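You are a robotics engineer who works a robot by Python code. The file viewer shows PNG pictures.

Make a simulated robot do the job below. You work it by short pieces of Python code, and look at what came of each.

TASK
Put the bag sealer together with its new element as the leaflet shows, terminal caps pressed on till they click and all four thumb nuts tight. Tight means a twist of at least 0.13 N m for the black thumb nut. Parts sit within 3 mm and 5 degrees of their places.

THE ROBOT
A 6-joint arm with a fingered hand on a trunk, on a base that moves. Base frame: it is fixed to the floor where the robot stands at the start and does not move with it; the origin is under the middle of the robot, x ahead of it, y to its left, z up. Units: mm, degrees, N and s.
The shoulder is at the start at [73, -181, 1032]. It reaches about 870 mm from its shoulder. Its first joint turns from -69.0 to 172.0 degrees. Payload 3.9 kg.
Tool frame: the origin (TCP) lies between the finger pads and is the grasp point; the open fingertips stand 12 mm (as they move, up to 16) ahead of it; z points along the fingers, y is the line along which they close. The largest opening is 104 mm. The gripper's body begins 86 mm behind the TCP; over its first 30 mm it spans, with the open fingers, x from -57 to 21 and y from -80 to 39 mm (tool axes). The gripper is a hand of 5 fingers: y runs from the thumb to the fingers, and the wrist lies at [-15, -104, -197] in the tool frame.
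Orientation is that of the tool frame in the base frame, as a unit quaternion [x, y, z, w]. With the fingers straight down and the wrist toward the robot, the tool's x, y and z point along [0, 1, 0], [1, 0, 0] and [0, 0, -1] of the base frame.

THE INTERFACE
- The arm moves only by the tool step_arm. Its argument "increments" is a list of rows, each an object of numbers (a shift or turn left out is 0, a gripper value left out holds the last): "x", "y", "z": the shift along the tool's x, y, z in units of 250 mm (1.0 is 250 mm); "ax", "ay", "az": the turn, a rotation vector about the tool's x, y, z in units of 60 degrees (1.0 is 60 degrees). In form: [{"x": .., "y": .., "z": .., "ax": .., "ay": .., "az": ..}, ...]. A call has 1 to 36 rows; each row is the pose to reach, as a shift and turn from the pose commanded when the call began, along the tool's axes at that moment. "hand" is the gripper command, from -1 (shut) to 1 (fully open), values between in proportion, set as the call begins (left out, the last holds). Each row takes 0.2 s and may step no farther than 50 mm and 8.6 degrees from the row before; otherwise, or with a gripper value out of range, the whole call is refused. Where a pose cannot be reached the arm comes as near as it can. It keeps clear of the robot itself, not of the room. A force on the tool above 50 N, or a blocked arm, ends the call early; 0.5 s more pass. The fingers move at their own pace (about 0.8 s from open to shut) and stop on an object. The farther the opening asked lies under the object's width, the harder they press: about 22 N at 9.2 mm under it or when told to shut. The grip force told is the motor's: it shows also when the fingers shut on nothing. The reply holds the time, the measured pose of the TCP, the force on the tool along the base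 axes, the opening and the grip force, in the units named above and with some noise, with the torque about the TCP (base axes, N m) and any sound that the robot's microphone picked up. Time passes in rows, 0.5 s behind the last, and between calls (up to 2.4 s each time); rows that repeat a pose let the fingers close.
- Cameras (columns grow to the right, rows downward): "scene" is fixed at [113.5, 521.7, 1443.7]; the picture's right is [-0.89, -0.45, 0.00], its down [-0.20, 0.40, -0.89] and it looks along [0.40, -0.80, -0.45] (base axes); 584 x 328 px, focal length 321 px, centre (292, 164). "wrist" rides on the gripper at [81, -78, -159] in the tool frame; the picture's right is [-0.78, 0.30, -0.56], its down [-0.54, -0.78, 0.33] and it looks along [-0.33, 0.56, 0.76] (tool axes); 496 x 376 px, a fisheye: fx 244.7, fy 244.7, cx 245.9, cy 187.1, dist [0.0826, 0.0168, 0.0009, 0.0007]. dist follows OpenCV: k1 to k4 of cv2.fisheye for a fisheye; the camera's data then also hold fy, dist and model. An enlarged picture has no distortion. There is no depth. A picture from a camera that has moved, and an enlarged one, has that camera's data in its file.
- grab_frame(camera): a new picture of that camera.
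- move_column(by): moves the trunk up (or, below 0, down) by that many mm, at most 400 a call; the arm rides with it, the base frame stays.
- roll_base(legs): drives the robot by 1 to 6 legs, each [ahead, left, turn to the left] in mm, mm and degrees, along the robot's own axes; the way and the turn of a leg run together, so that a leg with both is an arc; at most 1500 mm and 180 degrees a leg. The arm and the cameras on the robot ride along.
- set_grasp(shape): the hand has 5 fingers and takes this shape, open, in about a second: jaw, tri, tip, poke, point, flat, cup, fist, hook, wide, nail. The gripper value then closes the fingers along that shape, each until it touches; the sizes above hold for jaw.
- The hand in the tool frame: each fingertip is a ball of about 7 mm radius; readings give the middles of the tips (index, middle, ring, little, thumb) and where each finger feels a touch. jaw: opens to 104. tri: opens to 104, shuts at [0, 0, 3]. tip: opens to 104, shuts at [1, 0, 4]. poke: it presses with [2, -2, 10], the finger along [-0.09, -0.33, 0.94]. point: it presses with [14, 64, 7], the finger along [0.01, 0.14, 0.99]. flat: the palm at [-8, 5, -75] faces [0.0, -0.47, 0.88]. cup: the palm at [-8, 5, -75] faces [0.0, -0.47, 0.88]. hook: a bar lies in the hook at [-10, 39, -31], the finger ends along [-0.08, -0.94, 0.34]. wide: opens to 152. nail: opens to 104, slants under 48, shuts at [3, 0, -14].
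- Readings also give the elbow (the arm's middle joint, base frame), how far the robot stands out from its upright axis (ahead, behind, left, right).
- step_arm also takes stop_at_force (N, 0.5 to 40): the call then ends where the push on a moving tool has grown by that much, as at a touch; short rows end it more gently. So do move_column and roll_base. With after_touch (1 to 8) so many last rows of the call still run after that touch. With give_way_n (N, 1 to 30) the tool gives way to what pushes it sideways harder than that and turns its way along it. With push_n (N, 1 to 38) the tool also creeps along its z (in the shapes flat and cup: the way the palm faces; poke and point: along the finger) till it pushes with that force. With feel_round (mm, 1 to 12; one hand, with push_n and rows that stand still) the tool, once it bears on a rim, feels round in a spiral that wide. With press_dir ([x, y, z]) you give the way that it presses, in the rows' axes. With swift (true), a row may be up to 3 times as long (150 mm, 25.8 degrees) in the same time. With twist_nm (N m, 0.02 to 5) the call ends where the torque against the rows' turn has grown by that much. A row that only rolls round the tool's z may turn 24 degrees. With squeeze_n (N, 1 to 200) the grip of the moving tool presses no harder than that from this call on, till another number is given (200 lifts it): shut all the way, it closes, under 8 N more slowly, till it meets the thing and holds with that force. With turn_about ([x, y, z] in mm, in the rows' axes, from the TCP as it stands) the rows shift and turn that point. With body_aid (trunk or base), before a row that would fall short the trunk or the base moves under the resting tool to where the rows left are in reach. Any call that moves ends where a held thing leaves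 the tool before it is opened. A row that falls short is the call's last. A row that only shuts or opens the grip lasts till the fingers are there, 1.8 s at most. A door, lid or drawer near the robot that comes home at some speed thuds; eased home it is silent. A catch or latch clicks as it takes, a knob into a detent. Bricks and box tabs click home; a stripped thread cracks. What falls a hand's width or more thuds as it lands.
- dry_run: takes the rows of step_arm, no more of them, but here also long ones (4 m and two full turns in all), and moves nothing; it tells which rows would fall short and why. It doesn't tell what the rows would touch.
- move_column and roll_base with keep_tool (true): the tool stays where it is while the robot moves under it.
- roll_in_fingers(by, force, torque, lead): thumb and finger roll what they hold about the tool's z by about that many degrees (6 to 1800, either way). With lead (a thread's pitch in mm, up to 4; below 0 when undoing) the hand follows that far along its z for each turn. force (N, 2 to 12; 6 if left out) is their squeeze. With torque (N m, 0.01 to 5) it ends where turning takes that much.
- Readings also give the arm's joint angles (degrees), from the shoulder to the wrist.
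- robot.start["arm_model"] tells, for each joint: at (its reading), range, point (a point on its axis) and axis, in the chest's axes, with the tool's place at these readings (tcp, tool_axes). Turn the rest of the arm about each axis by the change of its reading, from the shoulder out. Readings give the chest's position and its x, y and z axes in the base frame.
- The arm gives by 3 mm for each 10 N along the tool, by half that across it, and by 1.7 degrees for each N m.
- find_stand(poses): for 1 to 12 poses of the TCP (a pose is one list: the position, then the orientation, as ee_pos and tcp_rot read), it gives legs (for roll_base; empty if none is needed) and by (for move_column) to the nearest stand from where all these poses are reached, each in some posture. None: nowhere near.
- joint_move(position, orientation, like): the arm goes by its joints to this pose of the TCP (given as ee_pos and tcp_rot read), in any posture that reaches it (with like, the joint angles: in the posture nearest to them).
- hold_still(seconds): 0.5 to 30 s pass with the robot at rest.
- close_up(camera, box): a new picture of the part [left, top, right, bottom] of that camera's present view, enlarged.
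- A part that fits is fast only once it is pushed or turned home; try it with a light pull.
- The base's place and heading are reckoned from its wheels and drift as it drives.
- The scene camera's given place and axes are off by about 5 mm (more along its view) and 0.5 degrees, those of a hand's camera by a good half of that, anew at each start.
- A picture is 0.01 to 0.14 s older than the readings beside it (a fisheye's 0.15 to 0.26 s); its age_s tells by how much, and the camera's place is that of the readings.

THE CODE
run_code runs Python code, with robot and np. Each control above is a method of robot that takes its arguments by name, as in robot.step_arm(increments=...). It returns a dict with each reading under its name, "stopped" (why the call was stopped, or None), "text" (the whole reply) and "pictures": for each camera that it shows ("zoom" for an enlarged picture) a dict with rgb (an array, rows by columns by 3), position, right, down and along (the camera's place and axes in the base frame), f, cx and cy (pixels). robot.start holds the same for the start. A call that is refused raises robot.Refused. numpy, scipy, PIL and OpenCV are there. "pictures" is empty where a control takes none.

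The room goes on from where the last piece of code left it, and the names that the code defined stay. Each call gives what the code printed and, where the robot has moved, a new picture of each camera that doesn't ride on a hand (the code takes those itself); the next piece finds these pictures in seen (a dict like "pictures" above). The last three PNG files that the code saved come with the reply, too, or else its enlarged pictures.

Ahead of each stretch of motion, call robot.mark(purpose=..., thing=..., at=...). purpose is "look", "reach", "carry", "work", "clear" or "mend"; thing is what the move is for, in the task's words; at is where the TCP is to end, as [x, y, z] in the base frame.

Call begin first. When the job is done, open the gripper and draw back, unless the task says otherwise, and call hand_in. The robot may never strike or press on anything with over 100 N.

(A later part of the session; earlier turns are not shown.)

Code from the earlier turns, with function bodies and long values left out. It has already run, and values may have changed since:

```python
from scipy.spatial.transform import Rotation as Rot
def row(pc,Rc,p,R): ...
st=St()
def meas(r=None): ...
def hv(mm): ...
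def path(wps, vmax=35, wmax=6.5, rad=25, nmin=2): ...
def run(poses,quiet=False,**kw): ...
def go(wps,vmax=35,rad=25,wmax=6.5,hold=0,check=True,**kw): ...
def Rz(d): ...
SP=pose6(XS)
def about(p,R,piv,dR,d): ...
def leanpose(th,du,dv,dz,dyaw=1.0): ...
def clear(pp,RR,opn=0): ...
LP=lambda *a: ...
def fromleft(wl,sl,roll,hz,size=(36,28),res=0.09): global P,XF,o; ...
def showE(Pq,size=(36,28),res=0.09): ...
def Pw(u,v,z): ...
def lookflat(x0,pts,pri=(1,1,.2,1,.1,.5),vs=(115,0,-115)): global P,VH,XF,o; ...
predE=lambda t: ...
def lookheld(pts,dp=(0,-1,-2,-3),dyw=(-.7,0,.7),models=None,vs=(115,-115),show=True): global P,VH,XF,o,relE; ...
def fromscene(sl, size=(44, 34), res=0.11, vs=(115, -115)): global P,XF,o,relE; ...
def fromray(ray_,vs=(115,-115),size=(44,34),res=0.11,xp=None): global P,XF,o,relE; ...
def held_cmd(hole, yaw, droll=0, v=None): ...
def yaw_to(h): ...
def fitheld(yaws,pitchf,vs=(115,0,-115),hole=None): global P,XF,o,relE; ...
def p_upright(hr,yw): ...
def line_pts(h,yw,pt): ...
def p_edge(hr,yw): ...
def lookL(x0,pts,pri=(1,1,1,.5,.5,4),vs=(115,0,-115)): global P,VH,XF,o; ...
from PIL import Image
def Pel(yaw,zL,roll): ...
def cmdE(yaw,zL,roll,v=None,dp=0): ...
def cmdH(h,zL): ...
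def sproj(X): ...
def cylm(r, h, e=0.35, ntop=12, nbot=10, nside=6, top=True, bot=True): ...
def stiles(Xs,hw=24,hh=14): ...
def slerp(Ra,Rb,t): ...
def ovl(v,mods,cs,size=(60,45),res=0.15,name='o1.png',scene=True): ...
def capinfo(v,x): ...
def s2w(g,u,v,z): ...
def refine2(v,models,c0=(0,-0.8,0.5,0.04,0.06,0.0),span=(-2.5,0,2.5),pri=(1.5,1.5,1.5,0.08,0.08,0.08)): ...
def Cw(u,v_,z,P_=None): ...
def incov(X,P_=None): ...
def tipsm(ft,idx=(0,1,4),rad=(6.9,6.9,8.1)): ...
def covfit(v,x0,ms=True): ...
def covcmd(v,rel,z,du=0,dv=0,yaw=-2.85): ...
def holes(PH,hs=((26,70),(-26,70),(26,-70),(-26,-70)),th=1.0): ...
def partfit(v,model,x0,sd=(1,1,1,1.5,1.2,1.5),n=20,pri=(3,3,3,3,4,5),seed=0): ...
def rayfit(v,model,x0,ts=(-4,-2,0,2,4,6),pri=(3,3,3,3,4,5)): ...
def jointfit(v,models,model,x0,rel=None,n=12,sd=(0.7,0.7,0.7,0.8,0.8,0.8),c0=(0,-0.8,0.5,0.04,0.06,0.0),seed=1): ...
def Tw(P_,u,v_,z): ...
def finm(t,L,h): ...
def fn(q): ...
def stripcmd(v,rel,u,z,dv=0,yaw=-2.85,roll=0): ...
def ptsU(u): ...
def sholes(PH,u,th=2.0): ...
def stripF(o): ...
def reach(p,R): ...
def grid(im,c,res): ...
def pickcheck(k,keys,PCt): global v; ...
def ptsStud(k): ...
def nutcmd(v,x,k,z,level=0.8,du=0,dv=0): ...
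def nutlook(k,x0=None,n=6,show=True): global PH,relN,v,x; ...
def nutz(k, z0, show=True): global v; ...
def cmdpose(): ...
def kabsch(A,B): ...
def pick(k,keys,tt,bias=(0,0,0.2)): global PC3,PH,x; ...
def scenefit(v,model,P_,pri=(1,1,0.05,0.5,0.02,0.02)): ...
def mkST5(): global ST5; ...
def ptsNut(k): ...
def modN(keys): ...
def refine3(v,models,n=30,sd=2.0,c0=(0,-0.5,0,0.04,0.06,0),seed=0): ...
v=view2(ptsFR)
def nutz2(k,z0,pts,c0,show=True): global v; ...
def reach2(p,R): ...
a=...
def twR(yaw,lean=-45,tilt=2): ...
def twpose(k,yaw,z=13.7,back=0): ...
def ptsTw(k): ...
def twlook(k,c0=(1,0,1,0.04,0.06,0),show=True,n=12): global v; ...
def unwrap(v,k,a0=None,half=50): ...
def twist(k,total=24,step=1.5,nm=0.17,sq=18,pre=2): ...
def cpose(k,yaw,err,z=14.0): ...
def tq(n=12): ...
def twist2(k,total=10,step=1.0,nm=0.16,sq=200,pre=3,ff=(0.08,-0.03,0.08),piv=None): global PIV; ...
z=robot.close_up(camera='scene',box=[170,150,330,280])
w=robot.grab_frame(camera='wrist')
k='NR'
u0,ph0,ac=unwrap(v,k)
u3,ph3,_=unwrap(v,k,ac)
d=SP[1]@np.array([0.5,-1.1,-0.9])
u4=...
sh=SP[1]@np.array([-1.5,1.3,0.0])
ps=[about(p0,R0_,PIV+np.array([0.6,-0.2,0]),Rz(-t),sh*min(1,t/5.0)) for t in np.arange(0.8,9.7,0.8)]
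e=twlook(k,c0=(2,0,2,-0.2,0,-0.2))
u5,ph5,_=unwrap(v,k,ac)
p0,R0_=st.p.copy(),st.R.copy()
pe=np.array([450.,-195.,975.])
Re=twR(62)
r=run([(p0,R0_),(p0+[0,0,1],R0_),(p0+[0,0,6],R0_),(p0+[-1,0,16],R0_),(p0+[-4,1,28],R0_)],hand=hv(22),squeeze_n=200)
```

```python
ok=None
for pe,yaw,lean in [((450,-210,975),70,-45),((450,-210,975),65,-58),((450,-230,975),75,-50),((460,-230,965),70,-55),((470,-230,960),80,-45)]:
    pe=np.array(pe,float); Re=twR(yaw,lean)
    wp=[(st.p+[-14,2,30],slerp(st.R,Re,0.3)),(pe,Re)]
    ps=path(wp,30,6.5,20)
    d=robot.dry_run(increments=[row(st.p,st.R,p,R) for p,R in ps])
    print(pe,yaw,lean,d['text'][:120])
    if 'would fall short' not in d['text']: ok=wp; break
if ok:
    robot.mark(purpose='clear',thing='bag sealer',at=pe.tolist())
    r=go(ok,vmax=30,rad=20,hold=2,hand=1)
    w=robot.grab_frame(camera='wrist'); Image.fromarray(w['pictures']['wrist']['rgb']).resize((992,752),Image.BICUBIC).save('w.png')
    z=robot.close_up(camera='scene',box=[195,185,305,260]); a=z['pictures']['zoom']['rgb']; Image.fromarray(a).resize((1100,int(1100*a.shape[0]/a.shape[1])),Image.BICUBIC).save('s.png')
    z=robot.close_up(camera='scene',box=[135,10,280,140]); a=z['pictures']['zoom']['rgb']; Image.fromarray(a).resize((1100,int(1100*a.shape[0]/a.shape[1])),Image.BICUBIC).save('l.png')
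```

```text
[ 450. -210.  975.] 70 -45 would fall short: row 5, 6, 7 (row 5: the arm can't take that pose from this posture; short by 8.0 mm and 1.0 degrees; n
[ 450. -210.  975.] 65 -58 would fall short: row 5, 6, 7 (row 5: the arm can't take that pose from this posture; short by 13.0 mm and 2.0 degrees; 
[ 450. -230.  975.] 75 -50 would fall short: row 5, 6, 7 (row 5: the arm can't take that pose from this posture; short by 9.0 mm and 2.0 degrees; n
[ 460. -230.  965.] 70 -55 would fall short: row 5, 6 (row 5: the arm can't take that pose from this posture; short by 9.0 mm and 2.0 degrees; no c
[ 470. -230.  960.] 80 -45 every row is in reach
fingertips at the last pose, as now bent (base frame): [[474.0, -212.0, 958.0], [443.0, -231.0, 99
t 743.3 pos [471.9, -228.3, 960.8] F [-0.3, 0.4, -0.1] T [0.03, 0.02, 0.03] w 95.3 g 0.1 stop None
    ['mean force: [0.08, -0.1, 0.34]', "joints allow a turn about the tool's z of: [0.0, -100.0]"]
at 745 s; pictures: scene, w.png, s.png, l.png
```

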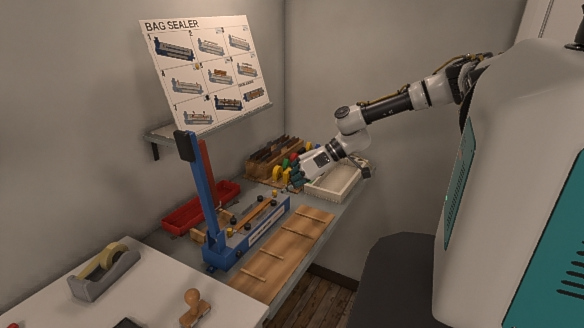

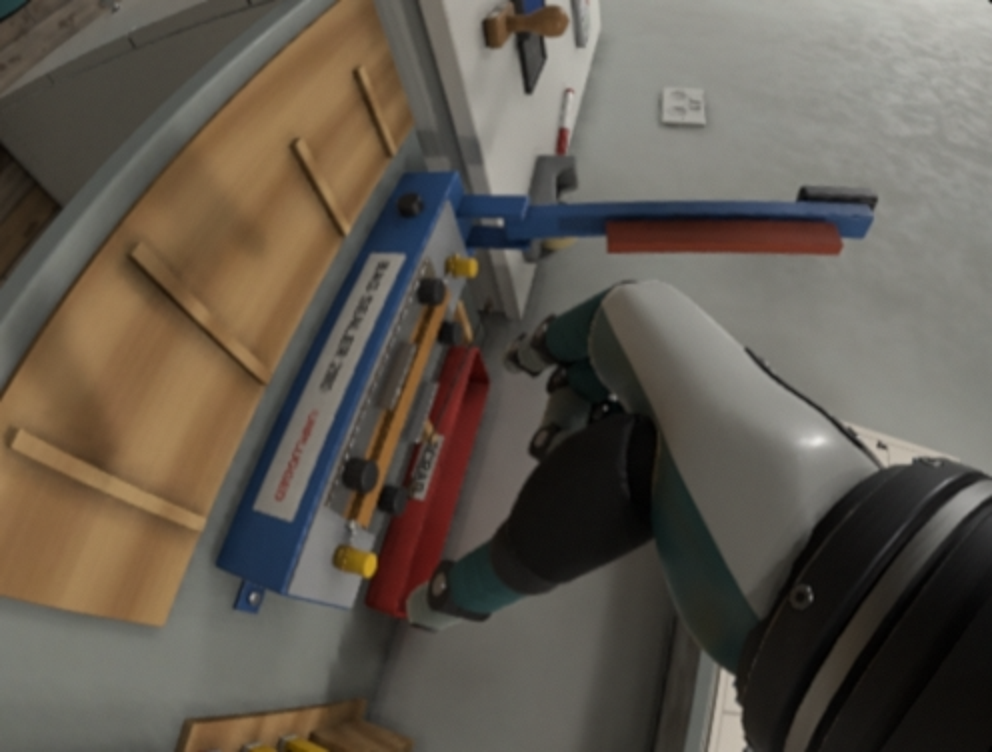

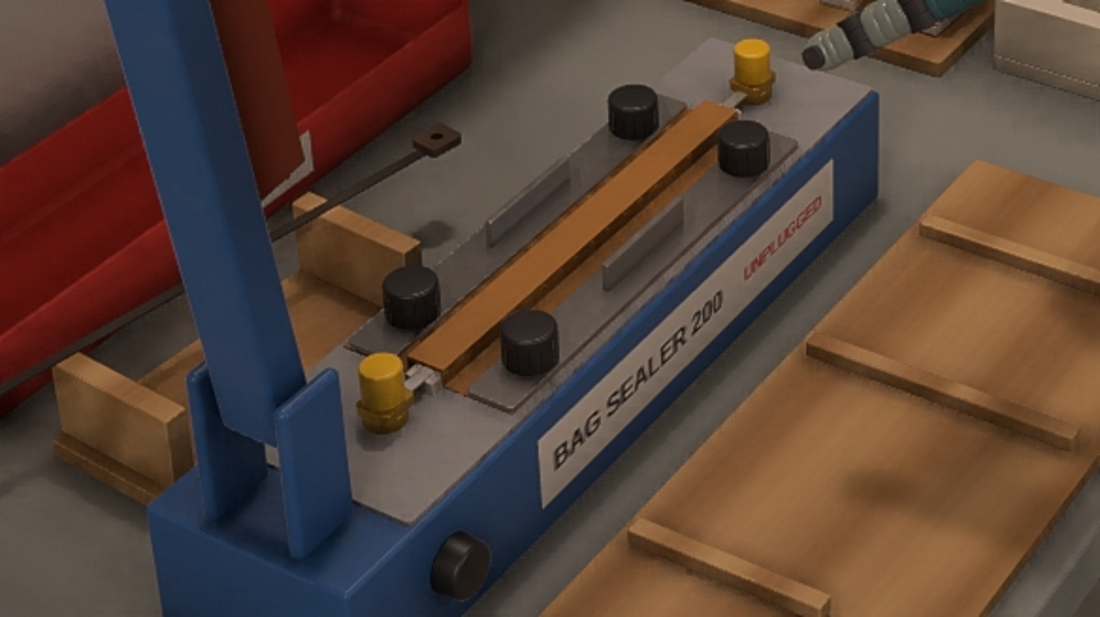

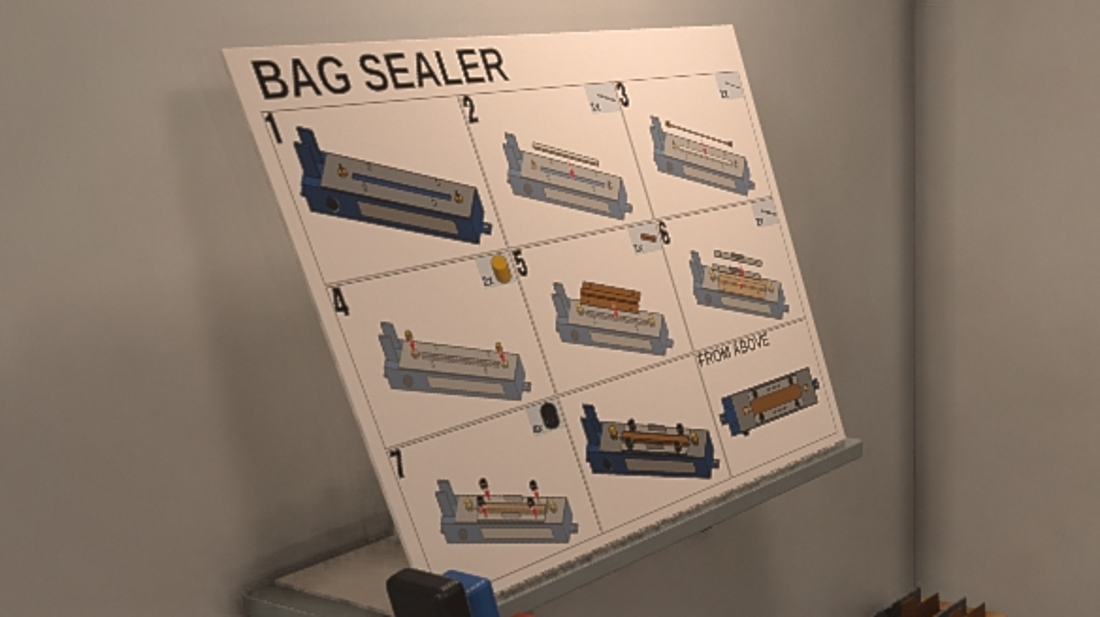

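```python
ims=[]
for box in ([150,215,230,295],[195,110,265,180]):
    z=robot.close_up(camera='wrist',box=box); ims.append(np.array(Image.fromarray(z['pictures']['zoom']['rgb']).rotate(100,Image.BICUBIC).resize((700,700),Image.BICUBIC)))
Image.fromarray(np.hstack(ims[::-1])).save('e.png')
a0=robot.start['pictures']['scene']['rgb']; a1=robot.grab_frame(camera='scene')['pictures']['scene']['rgb']
Image.fromarray(np.vstack([a0[110:328,20:400],a1[110:328,20:400]])).resize((1140,1308),Image.BICUBIC).save('c.png')
z=robot.close_up(camera='scene',box=[160,175,260,250]); a=z['pictures']['zoom']['rgb']; Image.fromarray(a).resize((1000,int(1000*a.shape[0]/a.shape[1])),Image.BICUBIC).save('s.png')
```

```text
at 749 s; pictures: e.png, c.png, s.png
```

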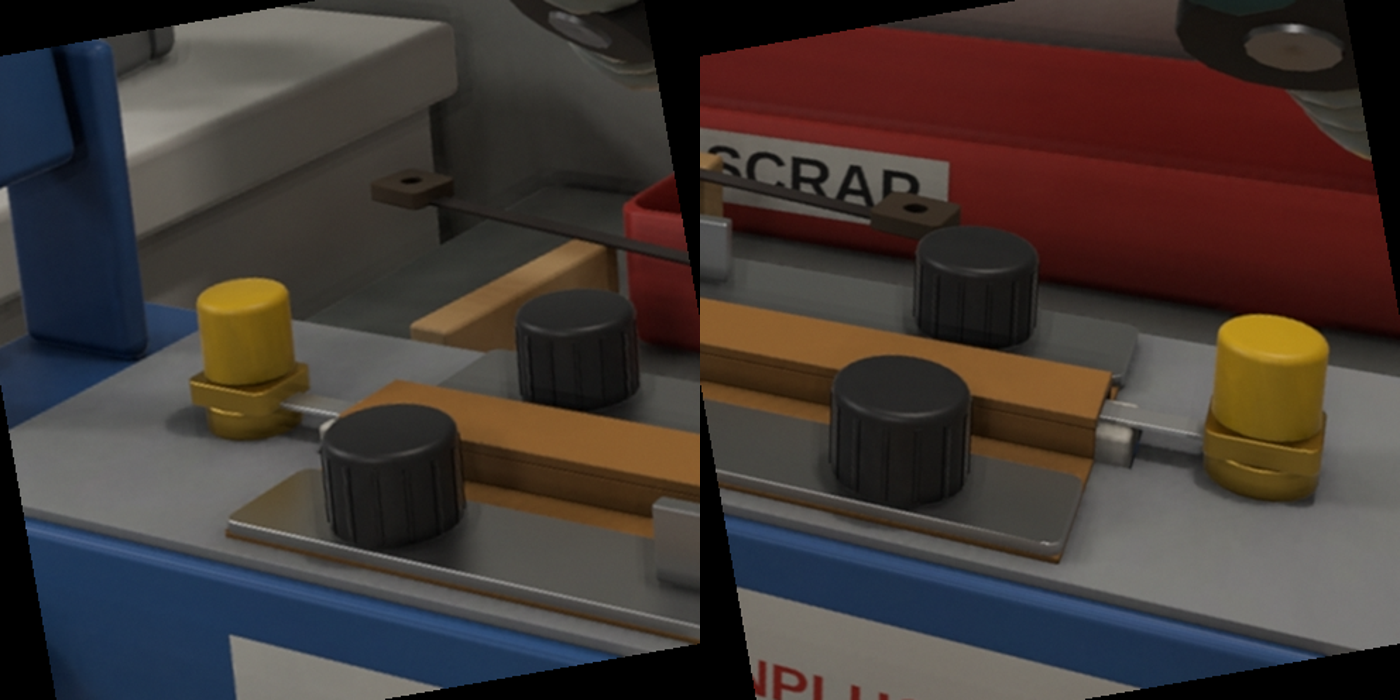

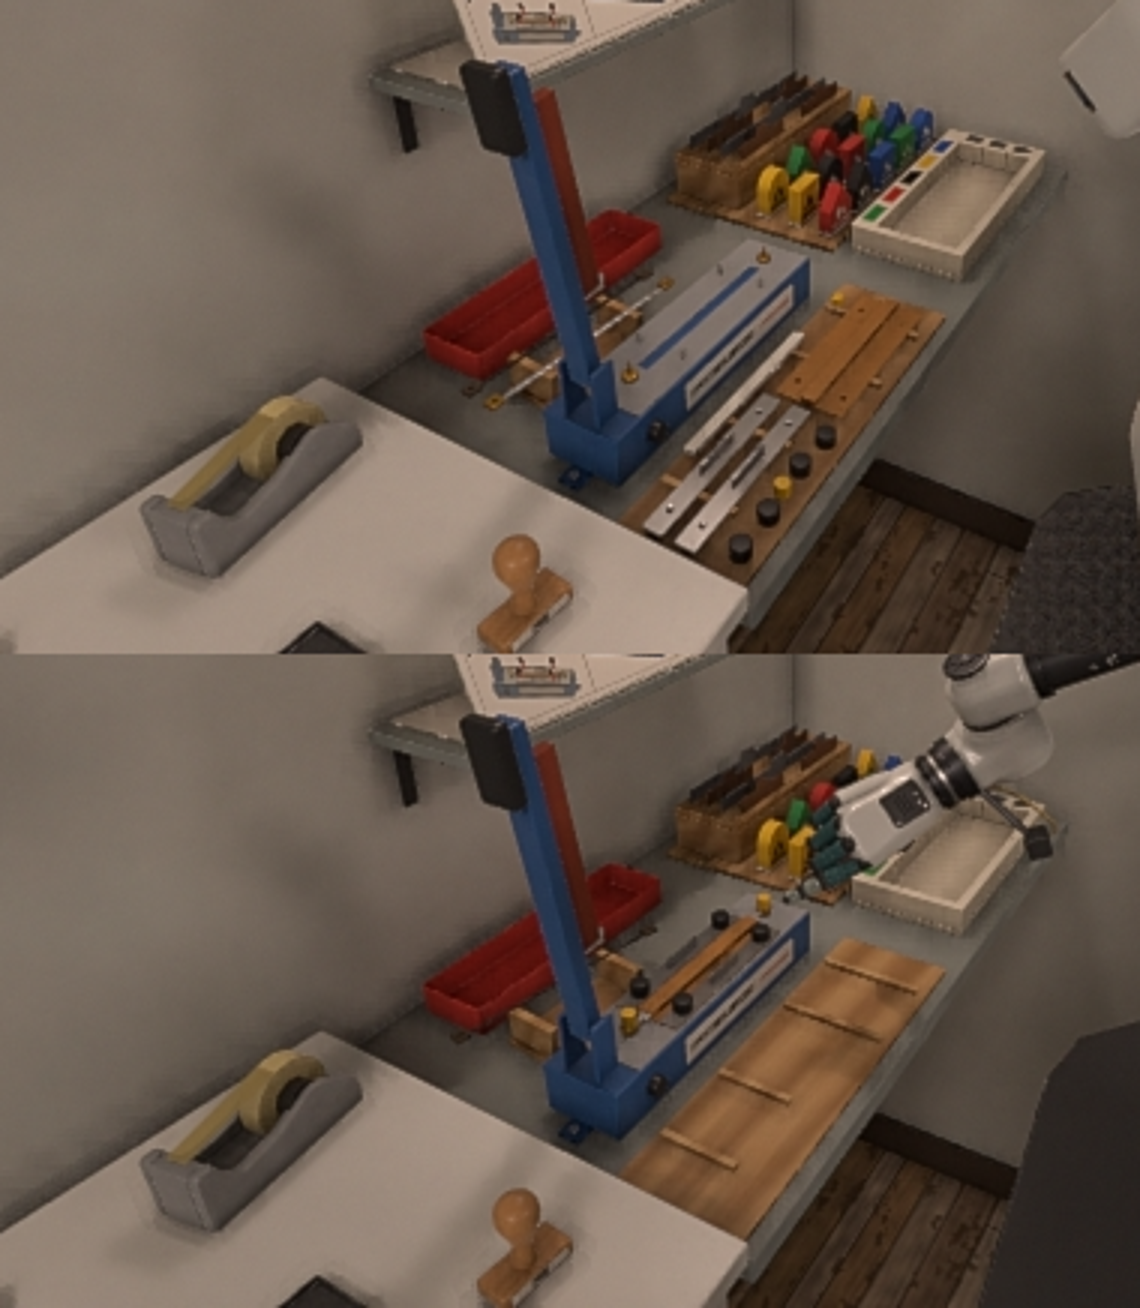

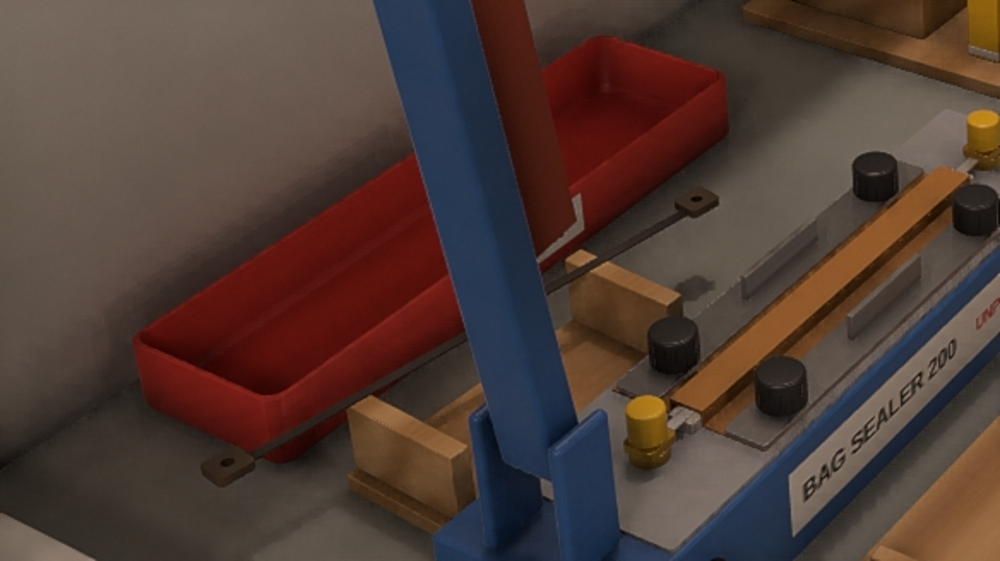

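Request:
hand_in()

```text
Handed in.
```

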